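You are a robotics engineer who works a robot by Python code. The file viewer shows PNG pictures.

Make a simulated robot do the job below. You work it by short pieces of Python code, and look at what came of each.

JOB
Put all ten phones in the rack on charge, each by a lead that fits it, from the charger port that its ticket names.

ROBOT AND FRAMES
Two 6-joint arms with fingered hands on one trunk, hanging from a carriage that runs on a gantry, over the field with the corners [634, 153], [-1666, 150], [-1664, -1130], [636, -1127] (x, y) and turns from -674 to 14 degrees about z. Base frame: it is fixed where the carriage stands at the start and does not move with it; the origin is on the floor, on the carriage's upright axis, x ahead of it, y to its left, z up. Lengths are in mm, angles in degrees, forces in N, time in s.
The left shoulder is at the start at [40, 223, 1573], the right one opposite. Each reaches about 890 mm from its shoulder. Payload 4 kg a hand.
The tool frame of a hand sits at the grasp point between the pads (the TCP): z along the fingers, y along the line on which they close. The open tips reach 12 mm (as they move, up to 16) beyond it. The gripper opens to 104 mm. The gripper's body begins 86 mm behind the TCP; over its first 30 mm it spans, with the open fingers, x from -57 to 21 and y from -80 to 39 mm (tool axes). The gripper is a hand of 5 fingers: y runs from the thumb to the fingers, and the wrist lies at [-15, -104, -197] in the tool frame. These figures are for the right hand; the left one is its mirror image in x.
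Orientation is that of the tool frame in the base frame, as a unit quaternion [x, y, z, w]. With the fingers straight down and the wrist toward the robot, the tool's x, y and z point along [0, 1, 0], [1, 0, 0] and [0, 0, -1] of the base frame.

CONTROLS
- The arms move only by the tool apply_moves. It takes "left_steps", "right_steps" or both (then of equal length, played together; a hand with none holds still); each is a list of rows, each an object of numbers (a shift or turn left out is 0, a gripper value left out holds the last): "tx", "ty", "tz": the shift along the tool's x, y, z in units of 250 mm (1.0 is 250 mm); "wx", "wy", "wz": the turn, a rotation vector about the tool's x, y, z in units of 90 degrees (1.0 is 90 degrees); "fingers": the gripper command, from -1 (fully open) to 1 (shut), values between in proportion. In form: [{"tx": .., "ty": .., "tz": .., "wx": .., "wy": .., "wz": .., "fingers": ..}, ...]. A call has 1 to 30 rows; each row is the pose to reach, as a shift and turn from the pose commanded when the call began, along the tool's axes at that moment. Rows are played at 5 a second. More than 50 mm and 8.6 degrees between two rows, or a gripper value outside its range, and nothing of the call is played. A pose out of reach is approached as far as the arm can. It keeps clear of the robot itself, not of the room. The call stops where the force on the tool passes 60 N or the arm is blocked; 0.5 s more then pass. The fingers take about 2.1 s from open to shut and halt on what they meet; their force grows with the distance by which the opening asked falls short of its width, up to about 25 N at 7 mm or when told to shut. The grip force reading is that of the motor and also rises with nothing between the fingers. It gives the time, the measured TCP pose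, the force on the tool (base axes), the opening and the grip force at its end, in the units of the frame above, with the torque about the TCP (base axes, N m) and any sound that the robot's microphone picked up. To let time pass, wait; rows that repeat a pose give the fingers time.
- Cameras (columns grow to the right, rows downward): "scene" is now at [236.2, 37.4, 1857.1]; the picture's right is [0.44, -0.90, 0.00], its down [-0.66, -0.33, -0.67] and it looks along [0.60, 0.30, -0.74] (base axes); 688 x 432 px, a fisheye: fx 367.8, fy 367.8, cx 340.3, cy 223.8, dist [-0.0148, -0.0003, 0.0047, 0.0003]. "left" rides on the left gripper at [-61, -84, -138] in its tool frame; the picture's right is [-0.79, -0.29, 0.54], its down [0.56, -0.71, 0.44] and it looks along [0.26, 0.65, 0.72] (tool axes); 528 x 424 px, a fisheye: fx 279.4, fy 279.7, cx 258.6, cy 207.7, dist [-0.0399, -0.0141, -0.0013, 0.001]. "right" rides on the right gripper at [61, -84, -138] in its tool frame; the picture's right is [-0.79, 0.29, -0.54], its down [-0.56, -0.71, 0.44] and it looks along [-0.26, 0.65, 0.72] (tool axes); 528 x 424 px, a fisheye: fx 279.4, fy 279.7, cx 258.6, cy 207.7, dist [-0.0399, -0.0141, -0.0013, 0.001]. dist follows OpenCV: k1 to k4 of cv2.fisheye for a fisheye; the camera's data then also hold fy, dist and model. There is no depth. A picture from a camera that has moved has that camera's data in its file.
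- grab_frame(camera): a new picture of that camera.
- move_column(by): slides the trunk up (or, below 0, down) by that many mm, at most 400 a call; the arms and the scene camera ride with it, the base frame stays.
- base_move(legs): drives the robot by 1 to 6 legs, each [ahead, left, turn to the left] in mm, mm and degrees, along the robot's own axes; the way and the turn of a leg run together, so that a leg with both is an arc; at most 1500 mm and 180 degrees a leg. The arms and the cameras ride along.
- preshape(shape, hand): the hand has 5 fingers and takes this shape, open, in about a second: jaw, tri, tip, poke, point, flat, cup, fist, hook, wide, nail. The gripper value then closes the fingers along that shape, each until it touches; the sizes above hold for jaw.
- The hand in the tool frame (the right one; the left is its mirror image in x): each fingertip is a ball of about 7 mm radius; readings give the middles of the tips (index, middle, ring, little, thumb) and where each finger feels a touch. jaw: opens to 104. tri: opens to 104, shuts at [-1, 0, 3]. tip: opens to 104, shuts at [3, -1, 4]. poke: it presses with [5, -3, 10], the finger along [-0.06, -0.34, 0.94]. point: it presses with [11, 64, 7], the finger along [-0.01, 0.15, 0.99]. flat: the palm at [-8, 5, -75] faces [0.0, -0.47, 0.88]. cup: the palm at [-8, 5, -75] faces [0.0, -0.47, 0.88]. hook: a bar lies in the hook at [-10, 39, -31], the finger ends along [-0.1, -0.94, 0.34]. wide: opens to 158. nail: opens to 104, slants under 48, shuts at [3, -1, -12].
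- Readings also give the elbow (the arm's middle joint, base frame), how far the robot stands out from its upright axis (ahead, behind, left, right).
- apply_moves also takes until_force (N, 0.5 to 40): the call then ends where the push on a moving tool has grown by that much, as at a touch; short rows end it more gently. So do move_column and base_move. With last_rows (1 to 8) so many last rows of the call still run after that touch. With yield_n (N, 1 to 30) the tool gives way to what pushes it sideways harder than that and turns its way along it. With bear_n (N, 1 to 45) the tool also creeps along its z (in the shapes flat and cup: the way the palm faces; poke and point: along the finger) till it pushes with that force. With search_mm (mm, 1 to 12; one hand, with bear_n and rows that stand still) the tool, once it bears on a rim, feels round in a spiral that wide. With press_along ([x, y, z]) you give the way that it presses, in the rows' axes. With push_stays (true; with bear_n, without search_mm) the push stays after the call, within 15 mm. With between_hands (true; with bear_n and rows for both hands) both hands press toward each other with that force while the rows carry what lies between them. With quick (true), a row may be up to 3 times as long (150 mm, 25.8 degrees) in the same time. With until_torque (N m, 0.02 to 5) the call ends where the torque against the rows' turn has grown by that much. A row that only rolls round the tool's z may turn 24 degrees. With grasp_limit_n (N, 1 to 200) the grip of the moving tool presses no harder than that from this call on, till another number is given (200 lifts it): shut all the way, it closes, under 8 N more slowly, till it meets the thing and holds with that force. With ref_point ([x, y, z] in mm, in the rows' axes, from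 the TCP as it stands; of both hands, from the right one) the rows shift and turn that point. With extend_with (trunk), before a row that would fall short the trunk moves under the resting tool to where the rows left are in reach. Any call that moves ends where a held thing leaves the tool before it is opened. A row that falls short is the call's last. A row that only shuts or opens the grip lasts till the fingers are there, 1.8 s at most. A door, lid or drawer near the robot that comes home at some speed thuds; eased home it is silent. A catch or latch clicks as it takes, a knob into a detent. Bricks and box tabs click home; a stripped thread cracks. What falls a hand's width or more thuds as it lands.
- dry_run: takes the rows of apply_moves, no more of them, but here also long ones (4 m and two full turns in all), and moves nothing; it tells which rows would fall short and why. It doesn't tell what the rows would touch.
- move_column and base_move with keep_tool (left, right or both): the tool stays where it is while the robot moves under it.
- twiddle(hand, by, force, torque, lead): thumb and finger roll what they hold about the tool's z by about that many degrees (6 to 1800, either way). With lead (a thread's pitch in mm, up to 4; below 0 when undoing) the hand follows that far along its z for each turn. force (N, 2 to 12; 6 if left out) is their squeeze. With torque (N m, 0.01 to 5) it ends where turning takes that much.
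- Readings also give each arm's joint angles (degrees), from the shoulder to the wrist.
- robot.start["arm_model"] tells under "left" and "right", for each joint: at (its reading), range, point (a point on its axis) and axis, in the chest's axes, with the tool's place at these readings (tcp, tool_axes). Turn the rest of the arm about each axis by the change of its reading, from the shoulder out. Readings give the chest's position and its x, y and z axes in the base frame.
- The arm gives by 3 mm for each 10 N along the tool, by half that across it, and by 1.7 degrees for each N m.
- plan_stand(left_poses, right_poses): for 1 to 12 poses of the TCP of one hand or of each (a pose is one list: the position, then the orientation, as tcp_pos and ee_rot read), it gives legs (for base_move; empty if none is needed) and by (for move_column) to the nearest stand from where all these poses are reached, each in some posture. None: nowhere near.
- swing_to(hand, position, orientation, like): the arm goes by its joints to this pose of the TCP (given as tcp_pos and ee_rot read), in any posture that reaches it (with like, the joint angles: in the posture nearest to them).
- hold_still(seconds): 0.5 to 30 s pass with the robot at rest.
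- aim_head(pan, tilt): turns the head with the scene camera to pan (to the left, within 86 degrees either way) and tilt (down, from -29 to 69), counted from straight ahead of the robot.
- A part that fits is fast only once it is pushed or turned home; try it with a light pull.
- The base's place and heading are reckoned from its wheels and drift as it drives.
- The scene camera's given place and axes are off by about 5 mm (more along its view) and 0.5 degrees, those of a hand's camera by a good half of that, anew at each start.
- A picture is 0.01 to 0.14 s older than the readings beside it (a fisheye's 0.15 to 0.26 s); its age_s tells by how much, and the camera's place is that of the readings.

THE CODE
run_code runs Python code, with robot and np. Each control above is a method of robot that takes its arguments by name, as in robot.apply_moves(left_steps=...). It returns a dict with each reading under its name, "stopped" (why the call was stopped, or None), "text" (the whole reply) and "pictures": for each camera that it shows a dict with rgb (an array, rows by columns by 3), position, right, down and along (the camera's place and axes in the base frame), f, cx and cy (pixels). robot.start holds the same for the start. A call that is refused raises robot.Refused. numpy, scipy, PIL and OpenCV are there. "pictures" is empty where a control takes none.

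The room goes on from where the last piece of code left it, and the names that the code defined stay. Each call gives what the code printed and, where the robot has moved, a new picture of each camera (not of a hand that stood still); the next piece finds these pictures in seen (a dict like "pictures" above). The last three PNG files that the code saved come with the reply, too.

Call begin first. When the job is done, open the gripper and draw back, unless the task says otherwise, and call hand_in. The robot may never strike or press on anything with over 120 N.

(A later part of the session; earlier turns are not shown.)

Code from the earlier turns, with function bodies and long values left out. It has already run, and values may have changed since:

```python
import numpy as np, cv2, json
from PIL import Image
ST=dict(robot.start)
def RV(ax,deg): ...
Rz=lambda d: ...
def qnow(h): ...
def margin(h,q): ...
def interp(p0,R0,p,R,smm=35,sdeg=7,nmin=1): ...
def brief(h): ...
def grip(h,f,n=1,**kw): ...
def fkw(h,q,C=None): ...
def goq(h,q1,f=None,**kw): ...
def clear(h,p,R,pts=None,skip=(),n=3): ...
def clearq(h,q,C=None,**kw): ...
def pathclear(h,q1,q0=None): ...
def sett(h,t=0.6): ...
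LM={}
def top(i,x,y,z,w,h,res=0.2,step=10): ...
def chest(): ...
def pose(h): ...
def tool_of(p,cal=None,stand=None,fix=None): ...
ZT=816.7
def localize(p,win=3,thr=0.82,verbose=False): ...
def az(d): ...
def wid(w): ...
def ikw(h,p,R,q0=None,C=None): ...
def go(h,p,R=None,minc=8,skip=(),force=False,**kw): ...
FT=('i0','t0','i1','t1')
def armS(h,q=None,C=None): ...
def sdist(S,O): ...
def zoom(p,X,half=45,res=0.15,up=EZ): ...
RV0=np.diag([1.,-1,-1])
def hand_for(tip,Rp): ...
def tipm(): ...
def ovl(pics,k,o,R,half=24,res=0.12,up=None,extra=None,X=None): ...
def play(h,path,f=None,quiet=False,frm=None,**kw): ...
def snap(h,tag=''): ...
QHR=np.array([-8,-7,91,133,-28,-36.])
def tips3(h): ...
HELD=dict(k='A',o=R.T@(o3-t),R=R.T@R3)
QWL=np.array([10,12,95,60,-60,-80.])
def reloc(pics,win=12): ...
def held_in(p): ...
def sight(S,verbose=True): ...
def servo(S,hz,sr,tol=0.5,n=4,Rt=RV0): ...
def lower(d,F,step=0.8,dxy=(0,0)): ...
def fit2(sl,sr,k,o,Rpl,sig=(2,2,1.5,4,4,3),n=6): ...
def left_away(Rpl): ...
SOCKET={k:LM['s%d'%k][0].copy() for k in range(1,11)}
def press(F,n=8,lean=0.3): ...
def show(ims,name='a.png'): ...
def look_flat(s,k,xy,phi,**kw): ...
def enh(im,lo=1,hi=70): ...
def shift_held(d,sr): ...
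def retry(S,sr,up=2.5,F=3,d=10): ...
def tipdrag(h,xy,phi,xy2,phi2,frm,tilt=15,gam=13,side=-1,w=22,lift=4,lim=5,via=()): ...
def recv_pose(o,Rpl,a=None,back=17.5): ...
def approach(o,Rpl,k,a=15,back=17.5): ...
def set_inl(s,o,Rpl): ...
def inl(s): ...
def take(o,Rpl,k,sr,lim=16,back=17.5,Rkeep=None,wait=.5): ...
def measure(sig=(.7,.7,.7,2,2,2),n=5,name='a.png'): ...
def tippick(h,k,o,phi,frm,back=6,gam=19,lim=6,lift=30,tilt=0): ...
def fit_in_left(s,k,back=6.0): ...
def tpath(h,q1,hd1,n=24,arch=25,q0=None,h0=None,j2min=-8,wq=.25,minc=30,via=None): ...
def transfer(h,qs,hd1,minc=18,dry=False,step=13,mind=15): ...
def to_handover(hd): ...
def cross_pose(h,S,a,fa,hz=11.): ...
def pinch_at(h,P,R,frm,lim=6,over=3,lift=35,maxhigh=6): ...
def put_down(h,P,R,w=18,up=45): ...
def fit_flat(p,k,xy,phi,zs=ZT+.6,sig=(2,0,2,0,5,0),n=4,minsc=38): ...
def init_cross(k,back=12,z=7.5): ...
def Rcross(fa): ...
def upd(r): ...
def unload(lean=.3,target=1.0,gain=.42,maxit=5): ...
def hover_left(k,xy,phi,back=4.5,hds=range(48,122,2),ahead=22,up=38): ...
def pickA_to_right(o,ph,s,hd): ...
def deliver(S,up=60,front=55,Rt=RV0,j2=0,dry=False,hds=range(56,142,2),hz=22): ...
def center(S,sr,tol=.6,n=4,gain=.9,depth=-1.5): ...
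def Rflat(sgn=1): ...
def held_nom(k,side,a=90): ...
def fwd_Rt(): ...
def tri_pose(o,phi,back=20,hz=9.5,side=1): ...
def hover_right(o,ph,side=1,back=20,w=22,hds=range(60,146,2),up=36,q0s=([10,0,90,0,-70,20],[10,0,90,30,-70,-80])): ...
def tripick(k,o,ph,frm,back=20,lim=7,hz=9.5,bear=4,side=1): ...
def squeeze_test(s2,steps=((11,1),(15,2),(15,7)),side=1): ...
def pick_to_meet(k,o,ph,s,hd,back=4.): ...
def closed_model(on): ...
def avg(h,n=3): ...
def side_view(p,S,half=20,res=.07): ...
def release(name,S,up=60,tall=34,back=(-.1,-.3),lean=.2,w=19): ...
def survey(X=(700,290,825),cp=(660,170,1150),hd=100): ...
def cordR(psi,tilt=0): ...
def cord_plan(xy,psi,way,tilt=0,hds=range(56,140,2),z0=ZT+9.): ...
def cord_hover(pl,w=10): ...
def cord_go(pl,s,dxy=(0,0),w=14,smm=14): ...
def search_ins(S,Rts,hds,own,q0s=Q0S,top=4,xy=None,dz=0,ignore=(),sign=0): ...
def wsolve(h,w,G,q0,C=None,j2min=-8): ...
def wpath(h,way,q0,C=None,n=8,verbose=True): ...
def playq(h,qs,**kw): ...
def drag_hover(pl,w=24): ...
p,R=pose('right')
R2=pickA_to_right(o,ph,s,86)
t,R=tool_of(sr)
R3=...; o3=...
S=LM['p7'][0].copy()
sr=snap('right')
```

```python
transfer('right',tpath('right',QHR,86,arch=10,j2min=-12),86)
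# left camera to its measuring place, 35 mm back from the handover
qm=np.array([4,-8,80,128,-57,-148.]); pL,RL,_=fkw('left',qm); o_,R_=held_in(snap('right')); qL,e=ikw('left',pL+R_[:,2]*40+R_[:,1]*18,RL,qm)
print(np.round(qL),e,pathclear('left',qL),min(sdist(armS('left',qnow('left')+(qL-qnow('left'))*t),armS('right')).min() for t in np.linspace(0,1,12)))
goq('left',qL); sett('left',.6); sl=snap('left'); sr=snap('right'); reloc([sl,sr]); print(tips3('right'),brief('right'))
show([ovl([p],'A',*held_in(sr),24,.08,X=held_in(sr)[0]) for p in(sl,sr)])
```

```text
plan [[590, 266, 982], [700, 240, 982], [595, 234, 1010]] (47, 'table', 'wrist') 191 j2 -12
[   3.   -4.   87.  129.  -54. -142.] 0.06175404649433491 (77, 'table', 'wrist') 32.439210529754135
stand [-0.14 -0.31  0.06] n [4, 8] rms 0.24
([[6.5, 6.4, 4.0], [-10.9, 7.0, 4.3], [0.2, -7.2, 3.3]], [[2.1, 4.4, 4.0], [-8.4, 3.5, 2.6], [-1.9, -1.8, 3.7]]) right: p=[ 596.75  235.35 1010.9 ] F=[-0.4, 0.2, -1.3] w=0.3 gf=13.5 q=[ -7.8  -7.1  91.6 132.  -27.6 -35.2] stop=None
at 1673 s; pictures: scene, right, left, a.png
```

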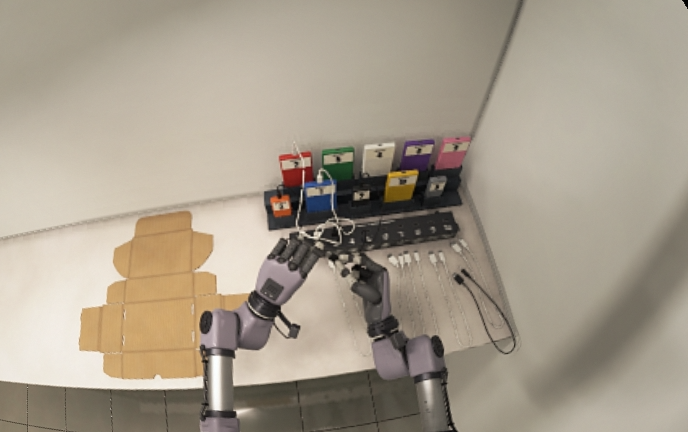

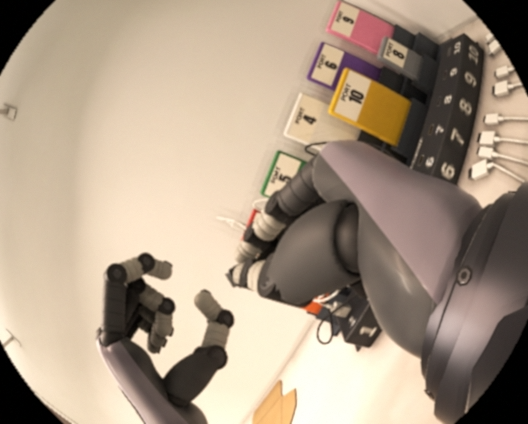

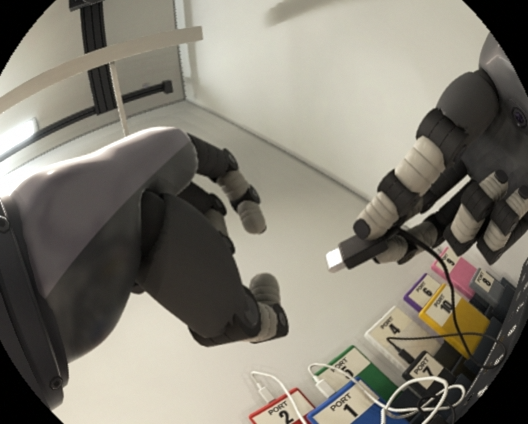

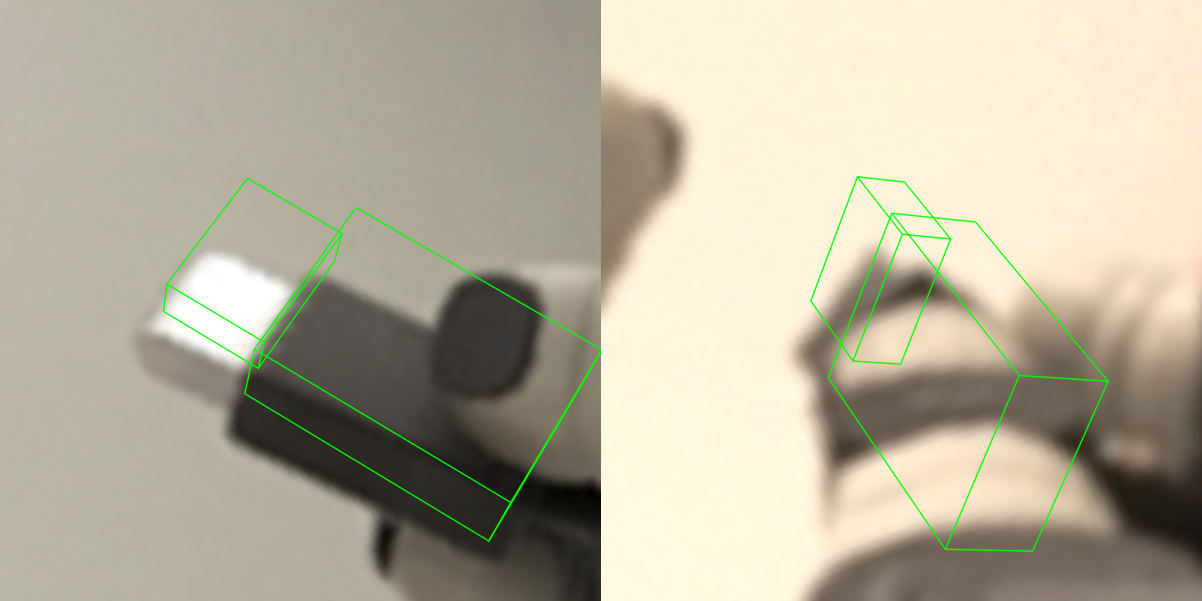

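```python
H0={k:(v.copy() if hasattr(v,'copy') else v) for k,v in HELD.items()}
t,R=tool_of(sr); res=[]
for d in(20,35):
    Ri=H0['R']@Rz(d); Ri=RV([0,1,0],-8)@Ri
    o3,R3=fit2(sl,sr,'A',t+R@(H0['o']+[-4.5,-1.,0.5]),R@Ri,(2,2,1.5,5,5,6),n=6); print(d,R.T@(o3-t),(R.T@R3)[:,2],(R.T@R3)[:,0]); res.append((o3,R3))
show([np.vstack([ovl([p],'A',o3,R3,20,.08,X=o3-R3[:,2]*2) for p in(sl,sr)]) for o3,R3 in res])
```

```text
fit2 [-0.79 -2.25  0.3  -1.36  1.62  6.53] [138.7 134.5 128.5 128.3]
20 [-3.   -0.41 23.34] [ 0.07 -0.09  0.99] [-0.85 -0.53  0.01]
 fit2 [-1.29 -2.01  0.34 -1.4   2.   -7.73] [139.3 138.  137.5 133.4]
35 [-3.06 -0.47 23.38] [ 0.07 -0.09  0.99] [-0.84 -0.54  0.01]
at 1673 s; pictures: a.png
```

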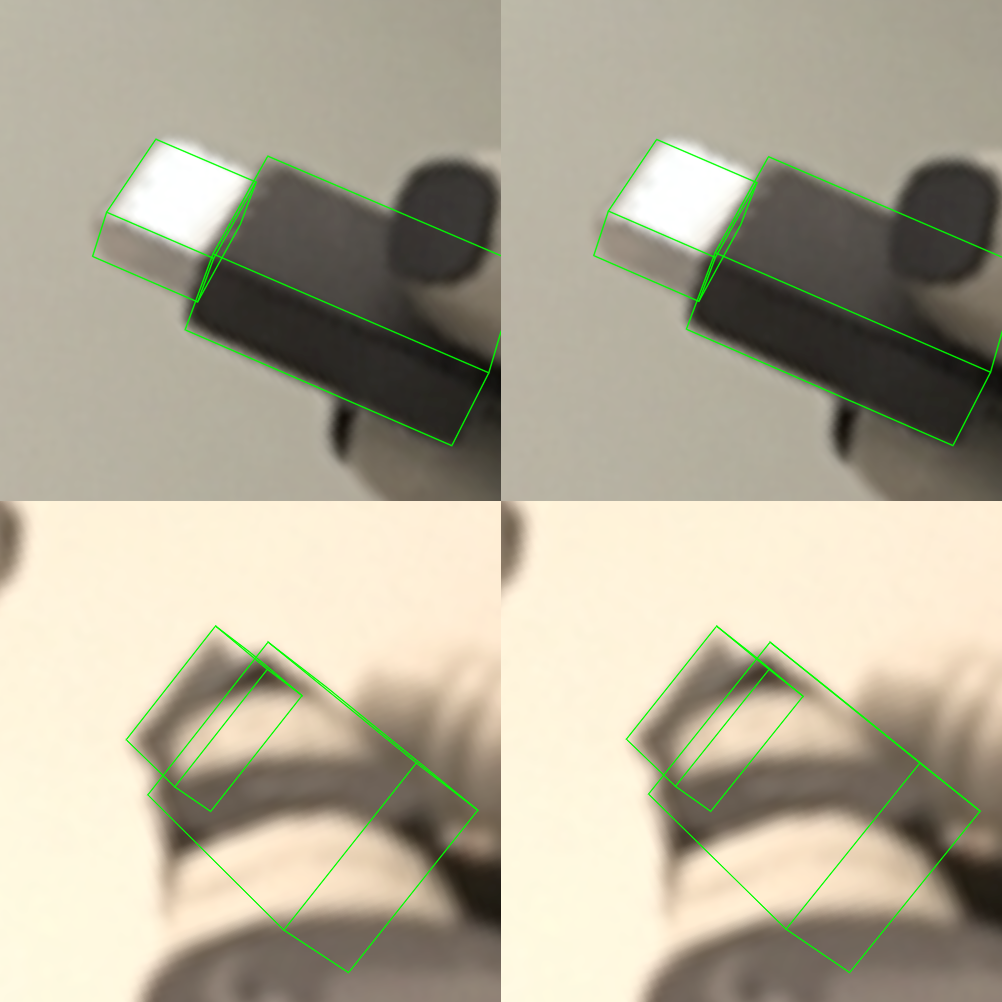

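```python
HELD.update(o=R.T@(o3-t),R=R.T@R3)
sett('right',8); print(brief('right'),tips3('right')); sl,sr=measure((1,1,1,2,2,3))
```

```text
right: p=[ 596.75  235.35 1010.9 ] F=[0.1, 0.2, -0.2] w=0.3 gf=14.5 q=[ -7.8  -7.1  91.6 132.  -27.6 -35.2] stop=None ([[6.5, 6.4, 4.0], [-10.9, 7.0, 4.3], [0.2, -7.2, 3.3]], [[1.9, 3.9, 3.9], [-7.8, 3.9, 3.4], [-2.8, -2.1, 4.3]])
 fit2 [-0.04  0.06 -0.02 -0.07  0.13 -0.32] [142.7 142.6 142.5 142.4]
 HELD [-3.   -0.51 23.36] [ 0.07 -0.09  0.99] [-0.84 -0.54  0.  ] tip [-2.41 -1.35 32.3 ]
at 1681 s; pictures: scene, a.png
```

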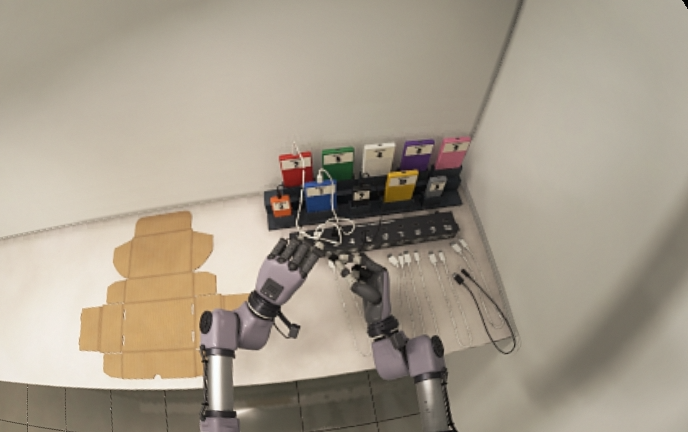

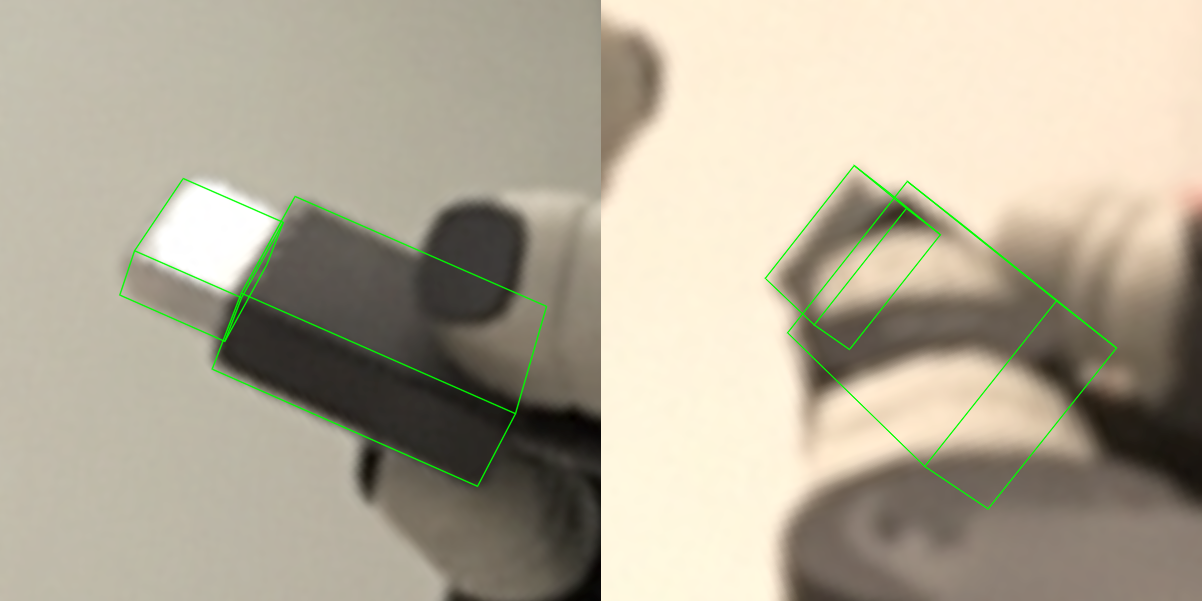

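```python
goq('left',QWL) if pathclear('left',QWL)[0]>20 else print('no')
pn,Rn=hand_for(S-[0,0,9],RV0); print(clear('right',pn,Rn,skip=FT,n=4))
sr=deliver(S)
show([zoom(sr,S+[0,0,10],30,.1)[0],ovl([sr],'A',*held_in(sr),24,.08)])
```

```text
[(23, 'ph10', 'l'), (48, 'ph7', 'i2'), (48, 'rack', 'r'), (49, 'chg', 'm')]
 heading (np.float64(4.224312195737886), 88, array([ 21.,   2.,  96.,  22., -79., -32.]))
 plan [[790, 304, 982]] (50, 'table', 'wrist') 193 j2 -7
stand [ 0.54 -0.9   0.1 ] n [15] rms 0.46
 tip-socket [ 0.85 -1.1  22.05] tilt [ 0.46 -0.04  0.1 ]
right: p=[768.82 367.87 912.61] F=[-0.1, 0.0, 1.0] w=0.3 gf=14.1 q=[ 31.1  -0.8  68.9  23.  -63.5 -41.6] stop=None ([[7.0, 5.3, 3.7], [-10.1, 7.6, 4.1], [0.8, -6.1, 2.5]], [[2.0, 3.1, 3.9], [-8.0, 3.0, 2.9], [-2.0, -2.2, 3.2]])
at 1692 s; pictures: scene, right, left, a.png
```

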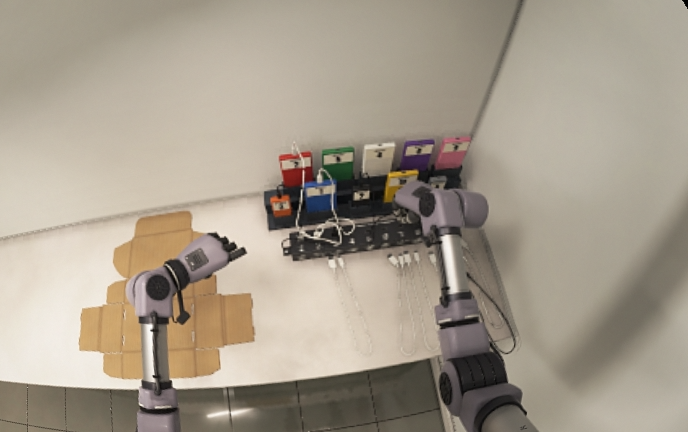

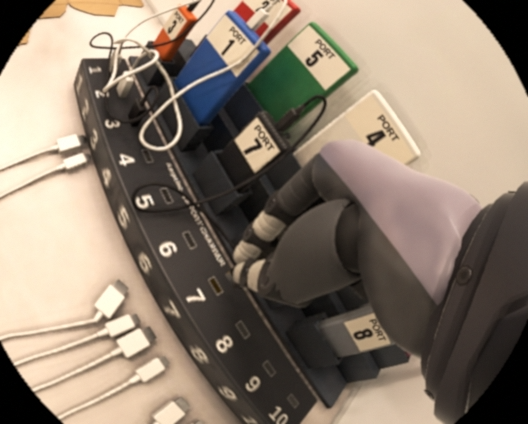

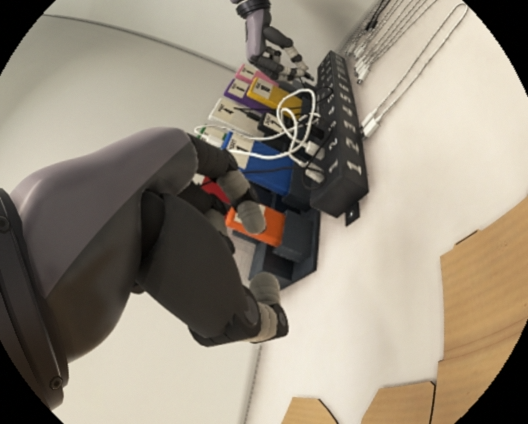

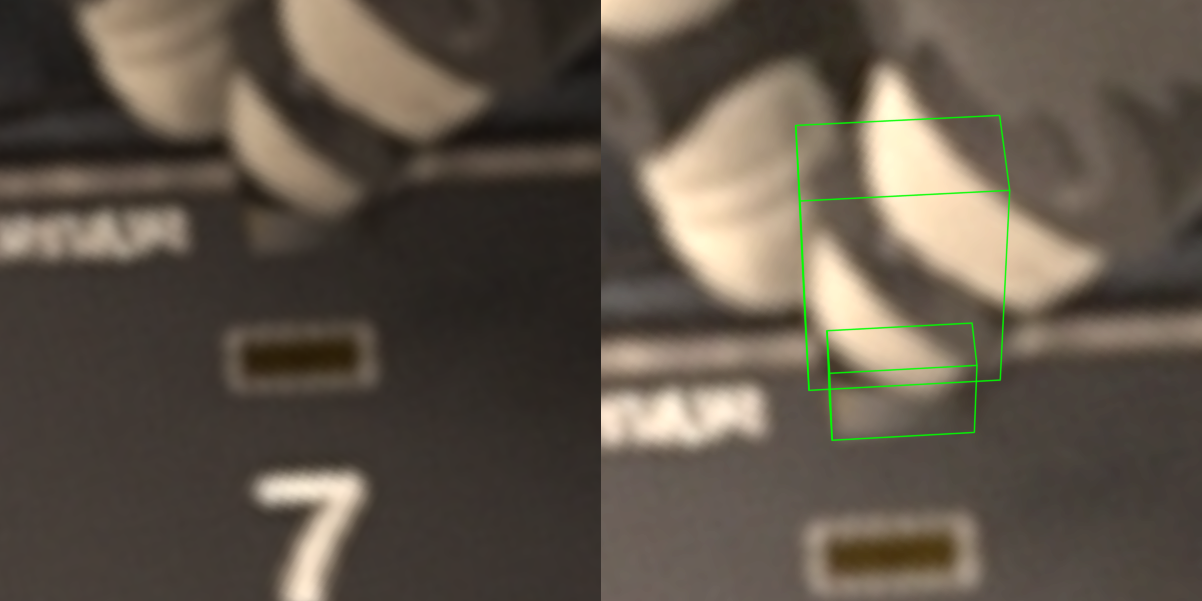

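```python
shift_held([.3,.3,0],sr)
sr=servo(S,3,sr,tol=.5,n=3); im0=ovl([sr],'A',*held_in(sr),18,.07)
lower(11,3); sr,e=sight(S); sr,e=center(S,sr); print(tips3('right'),ST['right_contact_force'])
show([im0,ovl([sr],'A',*held_in(sr),18,.07)])
```

```text
tip-socket [0.12 0.91 2.45] tilt [-0.02  0.08 -0.38]
 tip-socket [-0.99  0.    3.3 ] tilt [-0.01  0.07  0.11]
 tip-socket [ 0.04 -0.18  3.23] tilt [-0.02  0.07  0.11]
 lower [-0.21 -0.44 -5.69] F [1.0, -0.5, 1.3] ['stopped in row 8 (right hand): the force on the tool changed by as much as was asked; the '] {}
 tip-socket [ 0.14  0.76 -0.7 ] tilt [-0.03  0.06  0.11]
 tip-socket [-0.8   0.82 -0.55] tilt [-0.03  0.04  0.1 ]
 tip-socket [-0.19 -0.11 -0.38] tilt [0.03 0.07 0.1 ]
([[7.0, 5.3, 3.7], [-9.8, 7.4, 4.6], [1.1, -6.1, 3.3]], [[2.9, 3.2, 4.1], [-7.7, 3.5, 4.6], [-1.7, -1.5, 4.1]]) [0.1, -0.1, 0.1]
at 1699 s; pictures: scene, right, a.png
```

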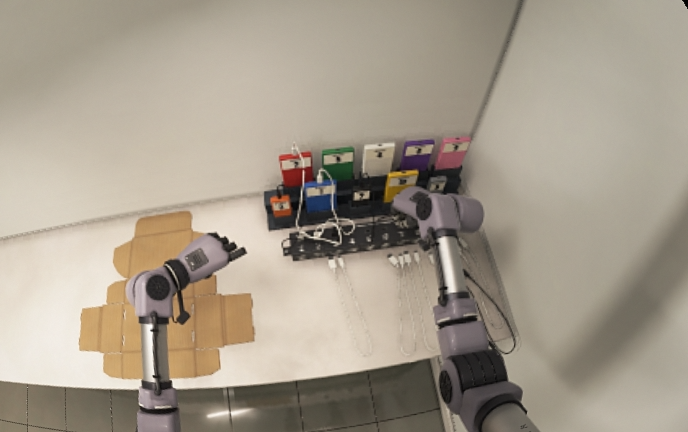

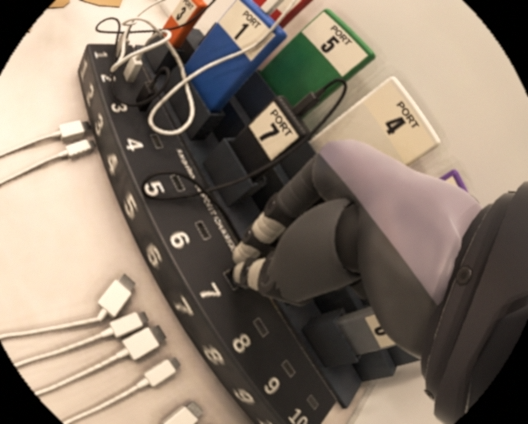

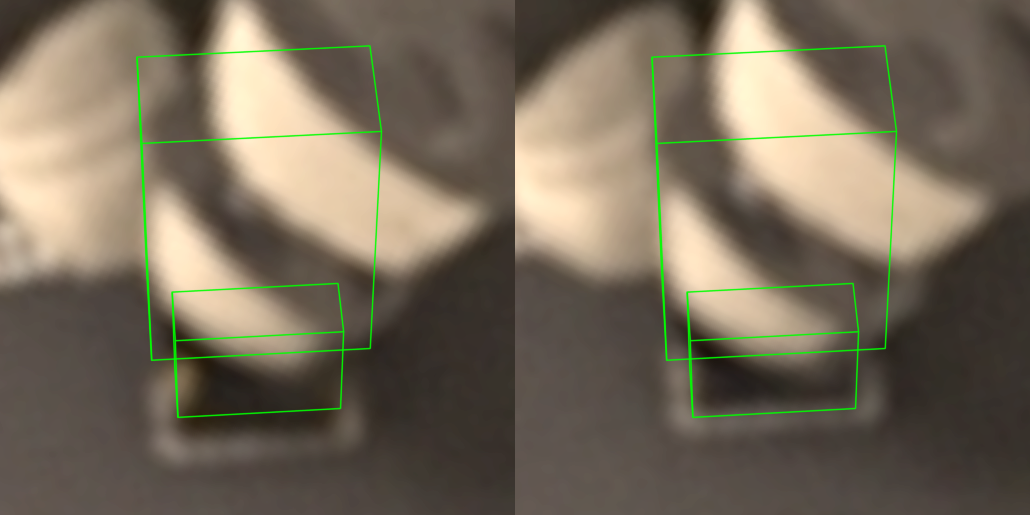

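```python
lower(6,3.5,step=.6,dxy=-chest()[1][:2,0]*.6); sr,e=sight(S); print(tips3('right'),ST['right_contact_force'])
show([enh(zoom(sr,S,18,.07)[0]),ovl([sr],'A',*held_in(sr),18,.07)])
```

```text
lower [ 0.3 -0.  -0.2] F [-0.5, 0.2, 0.9] ['stopped in row 3 (right hand): the force on the tool changed by as much as was asked; the '] {}
 tip-socket [ 0.12 -0.05 -0.53] tilt [0.03 0.1  0.12]
([[7.0, 5.3, 3.7], [-9.8, 7.4, 4.6], [1.1, -6.1, 3.3]], [[1.8, 2.9, 4.3], [-8.1, 4.3, 4.1], [-1.7, -1.6, 4.6]]) [-1.4, 0.5, 0.5]
at 1701 s; pictures: scene, a.png
```

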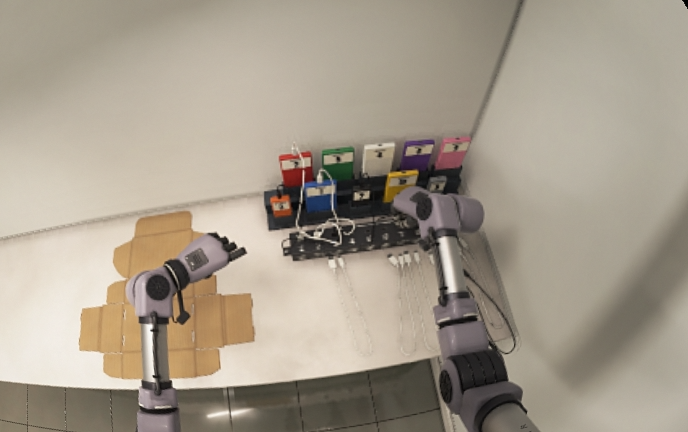

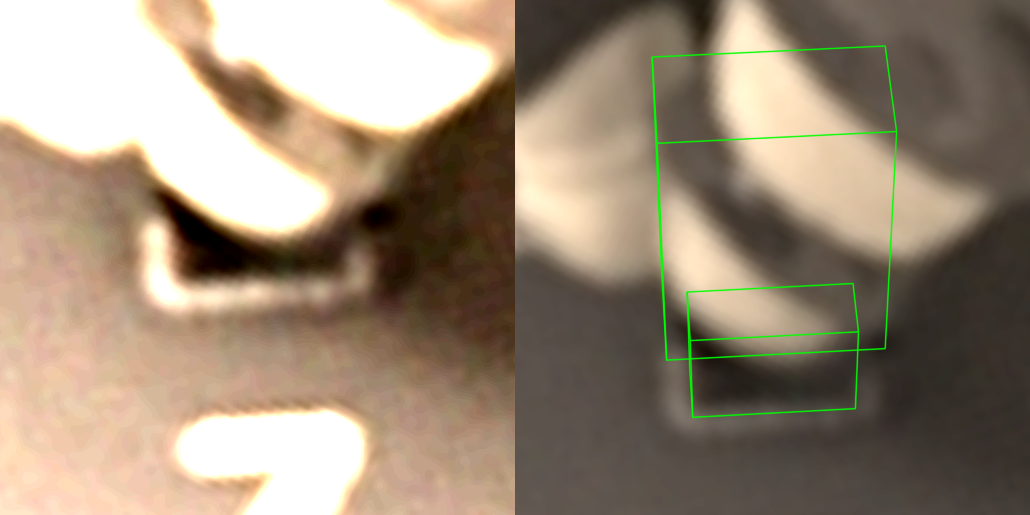

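```python
press(10,n=6); sr,e=sight(S); print(tips3('right'),ST['right_contact_force'],ST['right_grip_force'])
show([enh(zoom(sr,S,18,.07)[0]),ovl([sr],'A',*held_in(sr),18,.07)])
```

```text
press 10 [ 0.5  -0.01 -2.89] F [-2.2, -0.7, 9.3] []
 tip-socket [ 0.58  0.42 -3.2 ] tilt [0.41 0.13 0.08]
([[7.0, 5.3, 3.7], [-9.8, 7.4, 4.6], [1.3, -5.6, 3.1]], [[2.3, 3.1, 5.0], [-7.8, 3.8, 4.5], [-2.4, -1.6, 3.8]]) [-1.9, -0.9, 11.1] 19.8
at 1703 s; pictures: scene, a.png
```

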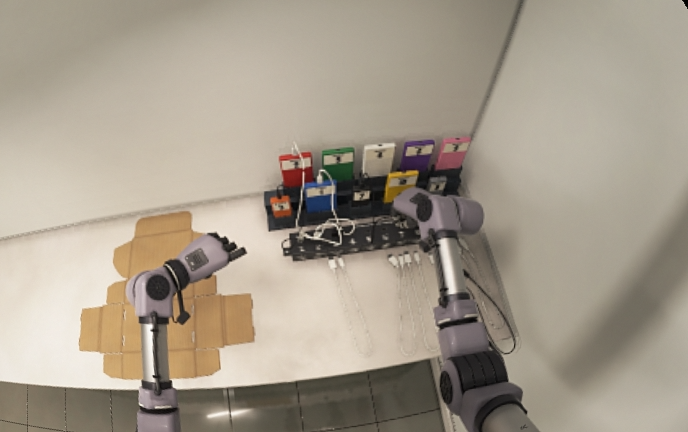

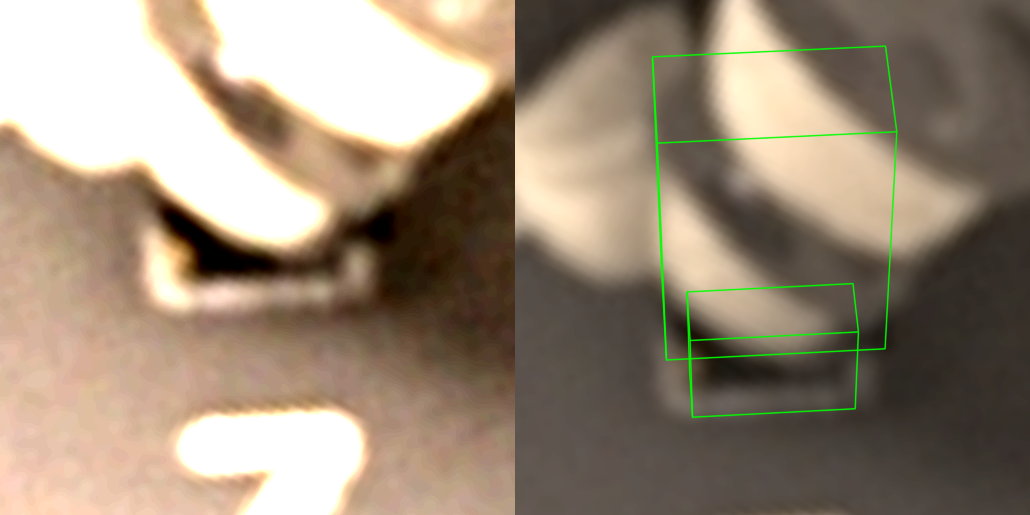

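```python
press(16,n=6); sr,e=sight(S); print(tips3('right'),ST['right_contact_force'],ST['right_grip_force'])
show([enh(zoom(sr,S,18,.07)[0]),ovl([sr],'A',*held_in(sr),18,.07)])
```

```text
!! heard snap at 1704.5
 press 16 [-0.4  -1.02 -4.8 ] F [-2.4, -0.2, 11.8] ['heard: snap']
 tip-socket [ 0.21 -0.11 -8.07] tilt [ 0.49 -0.19  0.06]
([[7.0, 5.3, 3.7], [-10.3, 8.4, 3.7], [1.3, -5.6, 3.1]], [[1.8, 2.9, 5.2], [-8.8, 4.4, 3.5], [-1.3, -1.7, 1.7]]) [-1.7, 0.6, 11.3] 19.5
at 1705 s; pictures: scene, right, a.png
```

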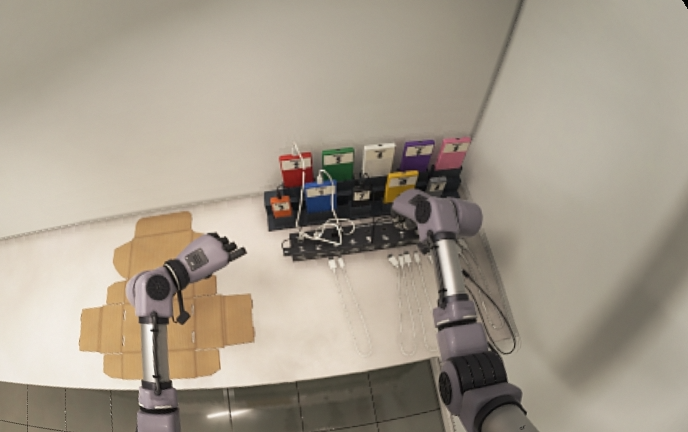

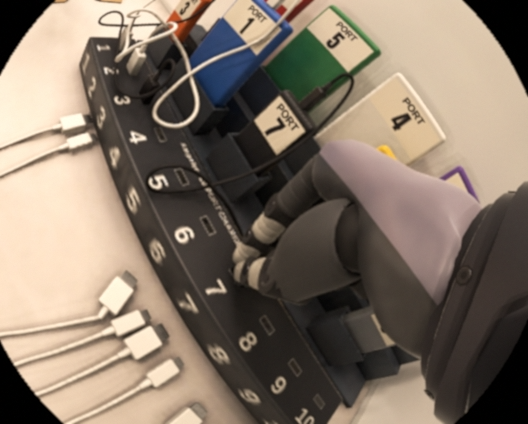

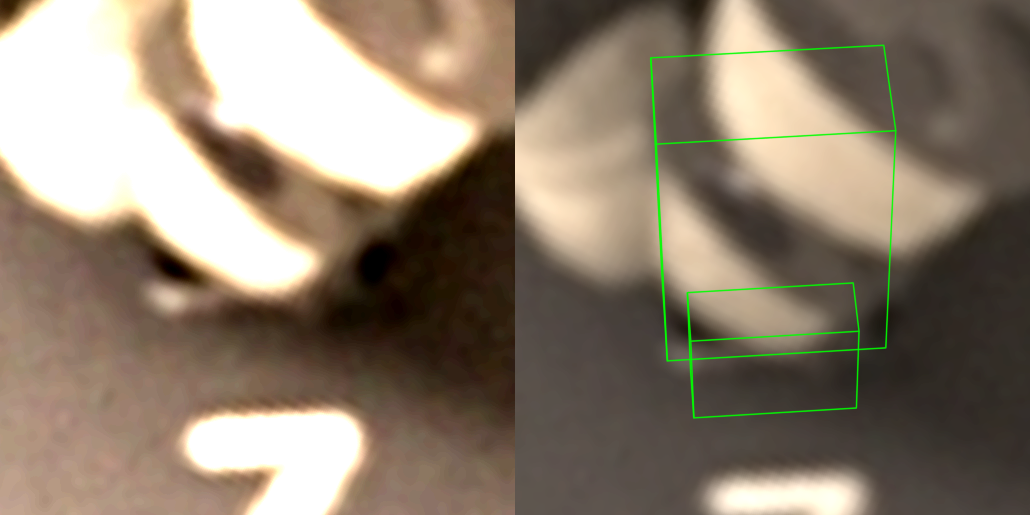

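```python
press(19,n=5); sr,e=sight(S); print(tips3('right'),ST['right_contact_force'],ST['right_grip_force'])
s=release('A7',S,w=22)
show([enh(zoom(s,S+[0,0,10],30,.08)[0])])
```

```text
press 19 [-1.2 -0.6 -1.6] F [-4.4, 0.4, 19.7] []
 tip-socket [-0.99  0.02 -9.68] tilt [ 0.74 -0.14  0.08]
([[7.0, 5.3, 3.7], [-10.3, 8.4, 3.7], [1.3, -5.6, 3.1]], [[1.8, 3.1, 4.5], [-7.6, 5.2, 4.5], [-1.7, -1.7, 3.5]]) [-4.4, -0.3, 20.6] 19.6
 unloaded [-2.3  4.7  3.1] 2
 open [0.4, 0.2, 0.0] ([[6.9, 17.5, 3.9], [-10.6, 18.1, 1.9], [-0.2, -19.1, 3.4]], None)
right: p=[766.18 353.95 940.17] F=[0.3, -0.9, -0.4] w=23.9 gf=0.1 q=[ 29.2  -1.3  76.9  21.2 -69.7 -38.7] stop=None None
at 1715 s; pictures: scene, right, a.png
```

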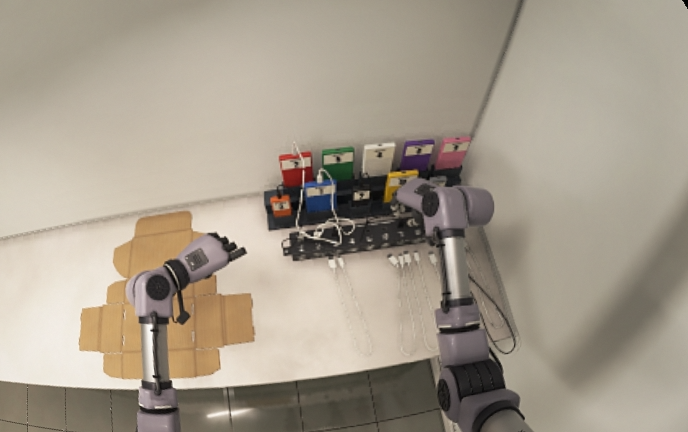

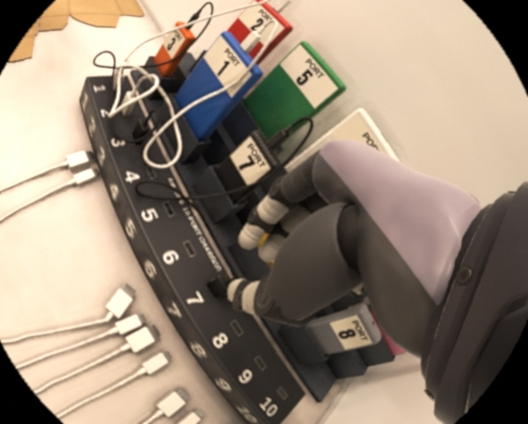

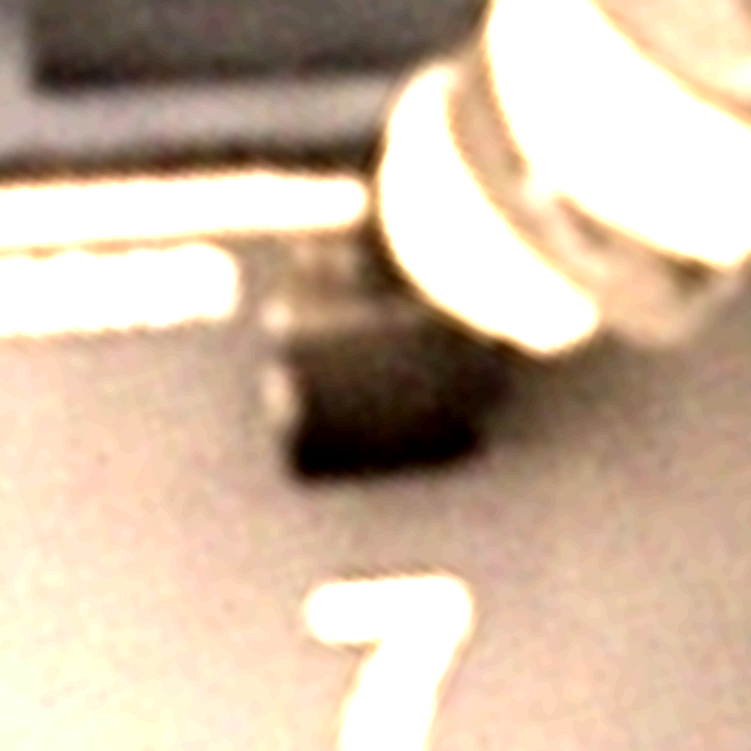

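```python
p,R=pose('right'); go('right',p+[5,-35,45],R)
s=survey(X=(890,220,820),cp=(820,110,1120),hd=88); print(brief('right'))
Image.fromarray(top(s,860,190,ZT+3,300,360,0.35,20)).save('a.png')
```

```text
look right q [  1.  18. 118.  10. -81.  10.] tcp [895. 188. 986.] cam [ 820.  110. 1120.] pix [175. 275.] [(39, 'side', 'wrist')]
 plan [[912, 174, 986]] (24, 'side', 'l') 334 j2 0
stand [ 0.85 -0.37  0.06] n [14] rms 0.32
right: p=[912.4  174.5  984.03] F=[0.3, -0.3, 0.4] w=23.8 gf=0.0 q=[  1.3  17.9 118.   10.2 -81.1   9.8] stop=None
at 1722 s; pictures: scene, right, a.png
```

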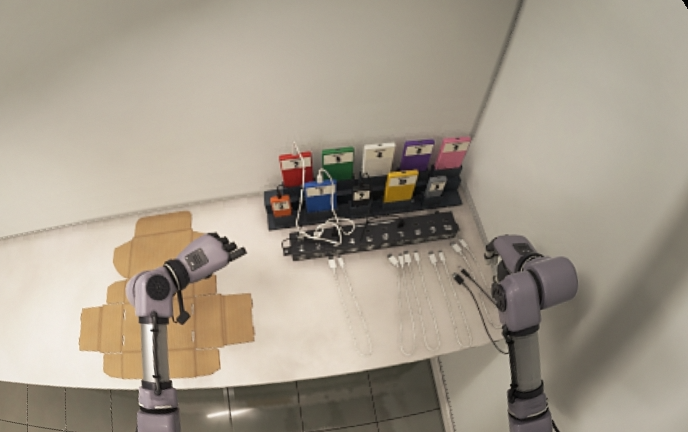

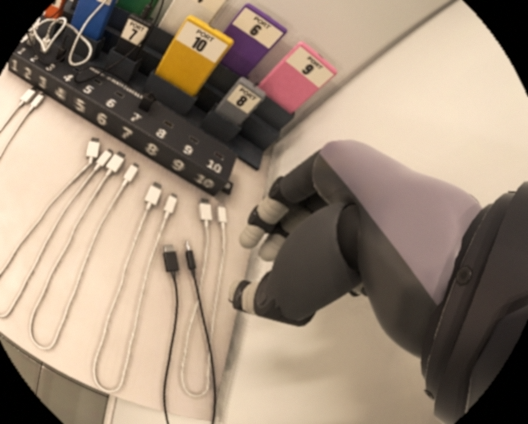

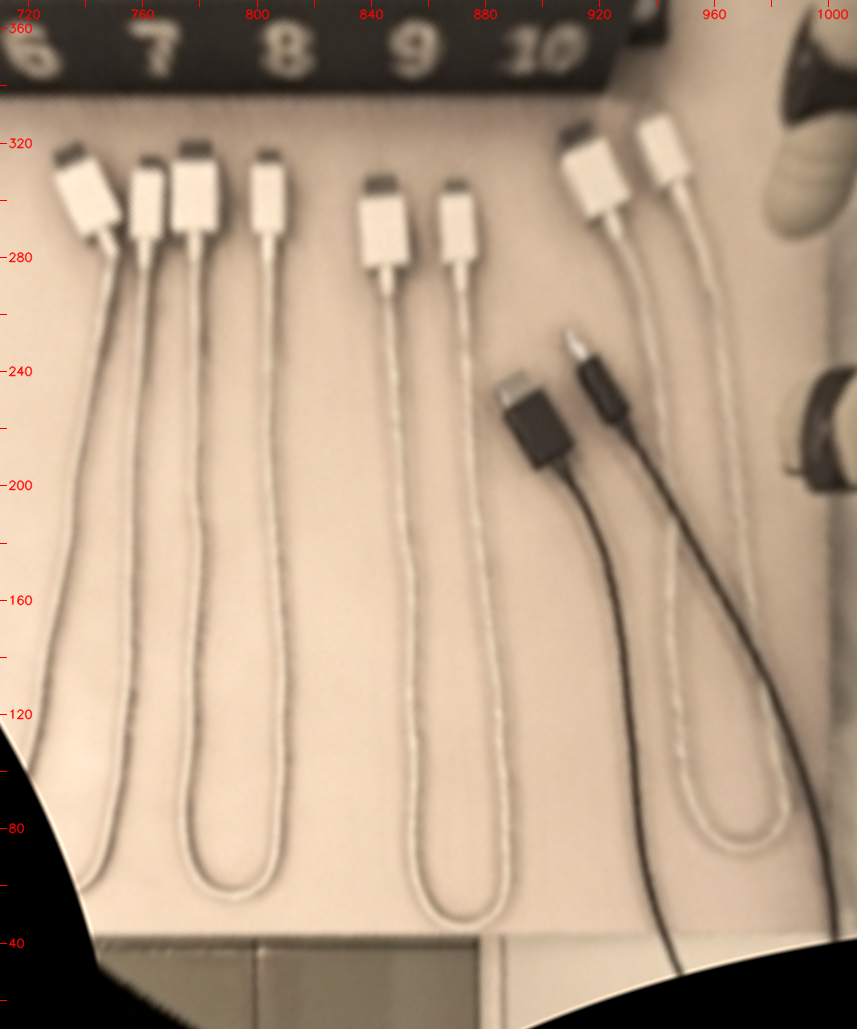

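```python
o,ph,R2=look_flat(s,'B',(920,233),120,minsc=20)
cB=o-az(ph)*11.25
for yaw in(120,110,100):
    P,R=tri_pose(cB+az(yaw)*11.25,yaw,12,side=1); print(yaw,clear('right',P,R,skip=FT))
    for dz in(0,70):
        c=chest()[0]+[0,0,dz]; best=None
        for hd in range(70,130,2):
            C=(c,Rz(hd)); q,e=ikw('right',P,R,[0,5,90,-30,-85,100],C); q2,e2=ikw('right',P+[0,0,70],R,q,C)
            if max(e,e2)<1 and min(q[1],q2[1])>-8 and min(margin('right',q),margin('right',q2))>8:
                sc=abs(q[1]-4)+max(0,25-margin('right',q2))
                if best is None or sc<best[0]: best=(round(sc),hd,np.round(q),np.round(q2),clearq('right',q,C,skip=FT,n=1))
        print('   ',dz,best)
HA=dict(HELD); HELD.update(k='B',o=np.array([10.5,0.2,8.2]),R=np.array([[0,0,1.],[0,-1,0],[1,0,0]]))
S=SOCKET[8].copy()
for dz in(0,70):
    print(dz); out=search_ins(S,[Rcross(fa) for fa in(60,65,70,75,80)],range(70,112,3),('ph8',),top=4,dz=dz)
```

```text
flat B [913.01 240.05 821.2 ] 126.2 [ 1.34 -1.58  6.23] [46.6 46.6 46.6 44. ]
120 [(23, 'side', 'l'), (37, 'table', 'm'), (68, 'chg', 'i2')]
    0 (1, 90, array([ 10.,   5.,  75., -29., -68.,  67.]), array([ 10.,   5.,  88., -27., -79.,  61.]), [(23, 'side', 'l')])
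    70 (0, 90, array([ 13.,   4.,  57., -34., -55.,  76.]), array([ 10.,   5.,  75., -29., -68.,  67.]), [(23, 'side', 'l')])
110 [(29, 'side', 'l'), (37, 'table', 'm'), (76, 'chg', 'i2')]
    0 (0, 90, array([ 13.,   4.,  71., -33., -72.,  77.]), array([ 13.,   4.,  84., -31., -84.,  69.]), [(29, 'side', 'l')])
    70 (1, 92, array([ 14.,   5.,  55., -35., -61.,  86.]), array([ 11.,   6.,  73., -31., -74.,  78.]), [(29, 'side', 'l')])
100 [(28, 'side', 'i2'), (37, 'table', 'm'), (83, 'chg', 'i2')]
    0 (1, 92, array([ 14.,   5.,  69., -33., -79.,  86.]), array([ 14.,   5.,  82., -31., -90.,  79.]), [(29, 'side', 'i2')])
    70 (0, 92, array([ 17.,   4.,  51., -36., -66.,  95.]), array([ 14.,   5.,  69., -33., -79.,  86.]), [(28, 'side', 'i2')])
0
     26 2 97 [ 20.  17.  43. -28.  35. -50.] (16, 'ph10', 'i2')
     27 2 94 [ 24.  14.  38. -32.  37. -50.] (16, 'ph10', 'i2')
     28 2 91 [ 28.  12.  32. -35.  39. -51.] (16, 'ph10', 'i2')
     28 2 100 [ 16.  20.  47. -22.  32. -52.] (16, 'ph10', 'i2')
70
     36 2 109 [ 16.  23.  28.  -6.  47. -64.] (16, 'ph10', 'i2')
     36 1 109 [ 13.  21.  36.   3.  39. -71.] (11, 'ph10', 'i2')
     38 1 106 [ 18.  19.  30.  -3.  41. -69.] (11, 'ph10', 'i2')
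     40 0 106 [ 16.  18.  37.   7.  35. -78.] (5, 'ph10', 'i2')
at 1722 s; pictures: a.png
```

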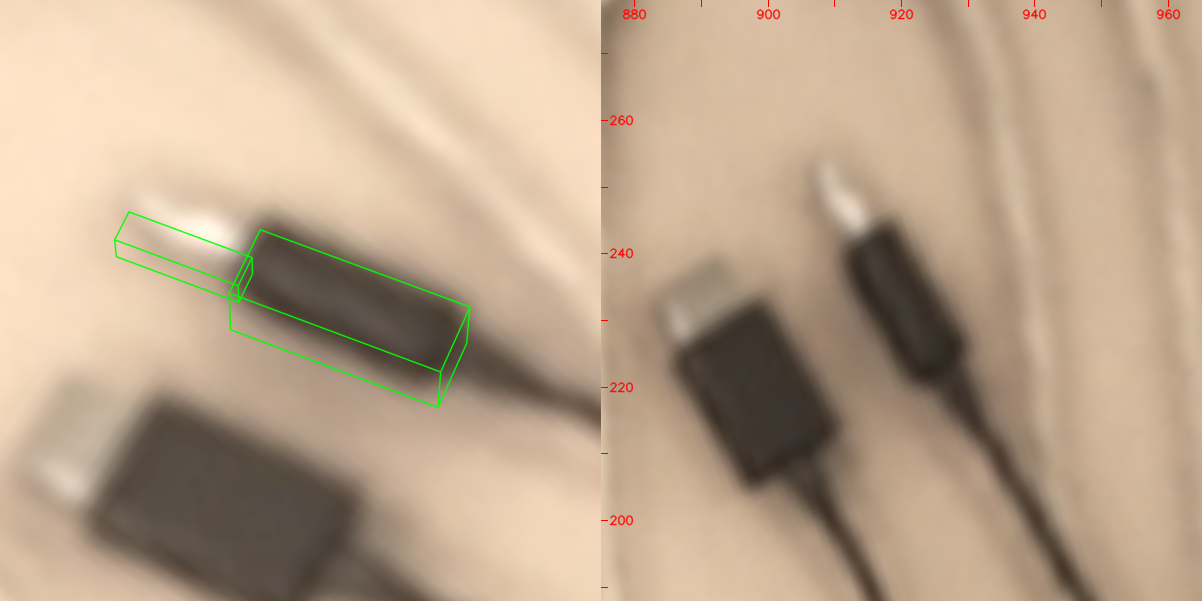

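```python
cB=np.array([920,233,ZT+4.5]); ph=120; o=cB+az(ph)*11.25
P,R=tri_pose(o,ph,12,side=1); Ph=P-R[:,0]*14+[-6,0,36]
grip('right',wid(15),2,grasp_limit_n=7)
hd=90; C=(chest()[0],Rz(hd)); qh,e=ikw('right',Ph+[-15,0,45],R,[10,5,80,-29,-70,67],C)
# first away from the wall at the present heading, then turn
p,R0=pose('right'); go('right',p+[-50,0,0],R0)
transfer('right',tpath('right',qh,hd,arch=0),hd,minc=22,step=25)
go('right',Ph,R,minc=15); sett('right',.6); s=snap('right'); print(reloc([s]),brief('right'))
o,ph,R2=look_flat(s,'B',cB[:2],120,minsc=20)
```

```text
plan [[901, 186, 950], [867, 213, 950], [906, 222, 911]] (31, 'side', 'l') 411 j2 4
stand [ 0.21 -0.57  0.05] n [6] rms 0.23
True right: p=[920.7  221.28 864.42] F=[0.2, 0.5, 0.4] w=16.2 gf=0.0 q=[  8.4   5.4  84.  -27.2 -73.8  63.4] stop=None
 flat B [914.41 242.71 821.2 ] 120.4 [-0.1  -0.05  0.45] [67.2 67.2 53.6 53.5]
at 1732 s; pictures: scene, right, left, a.png
```

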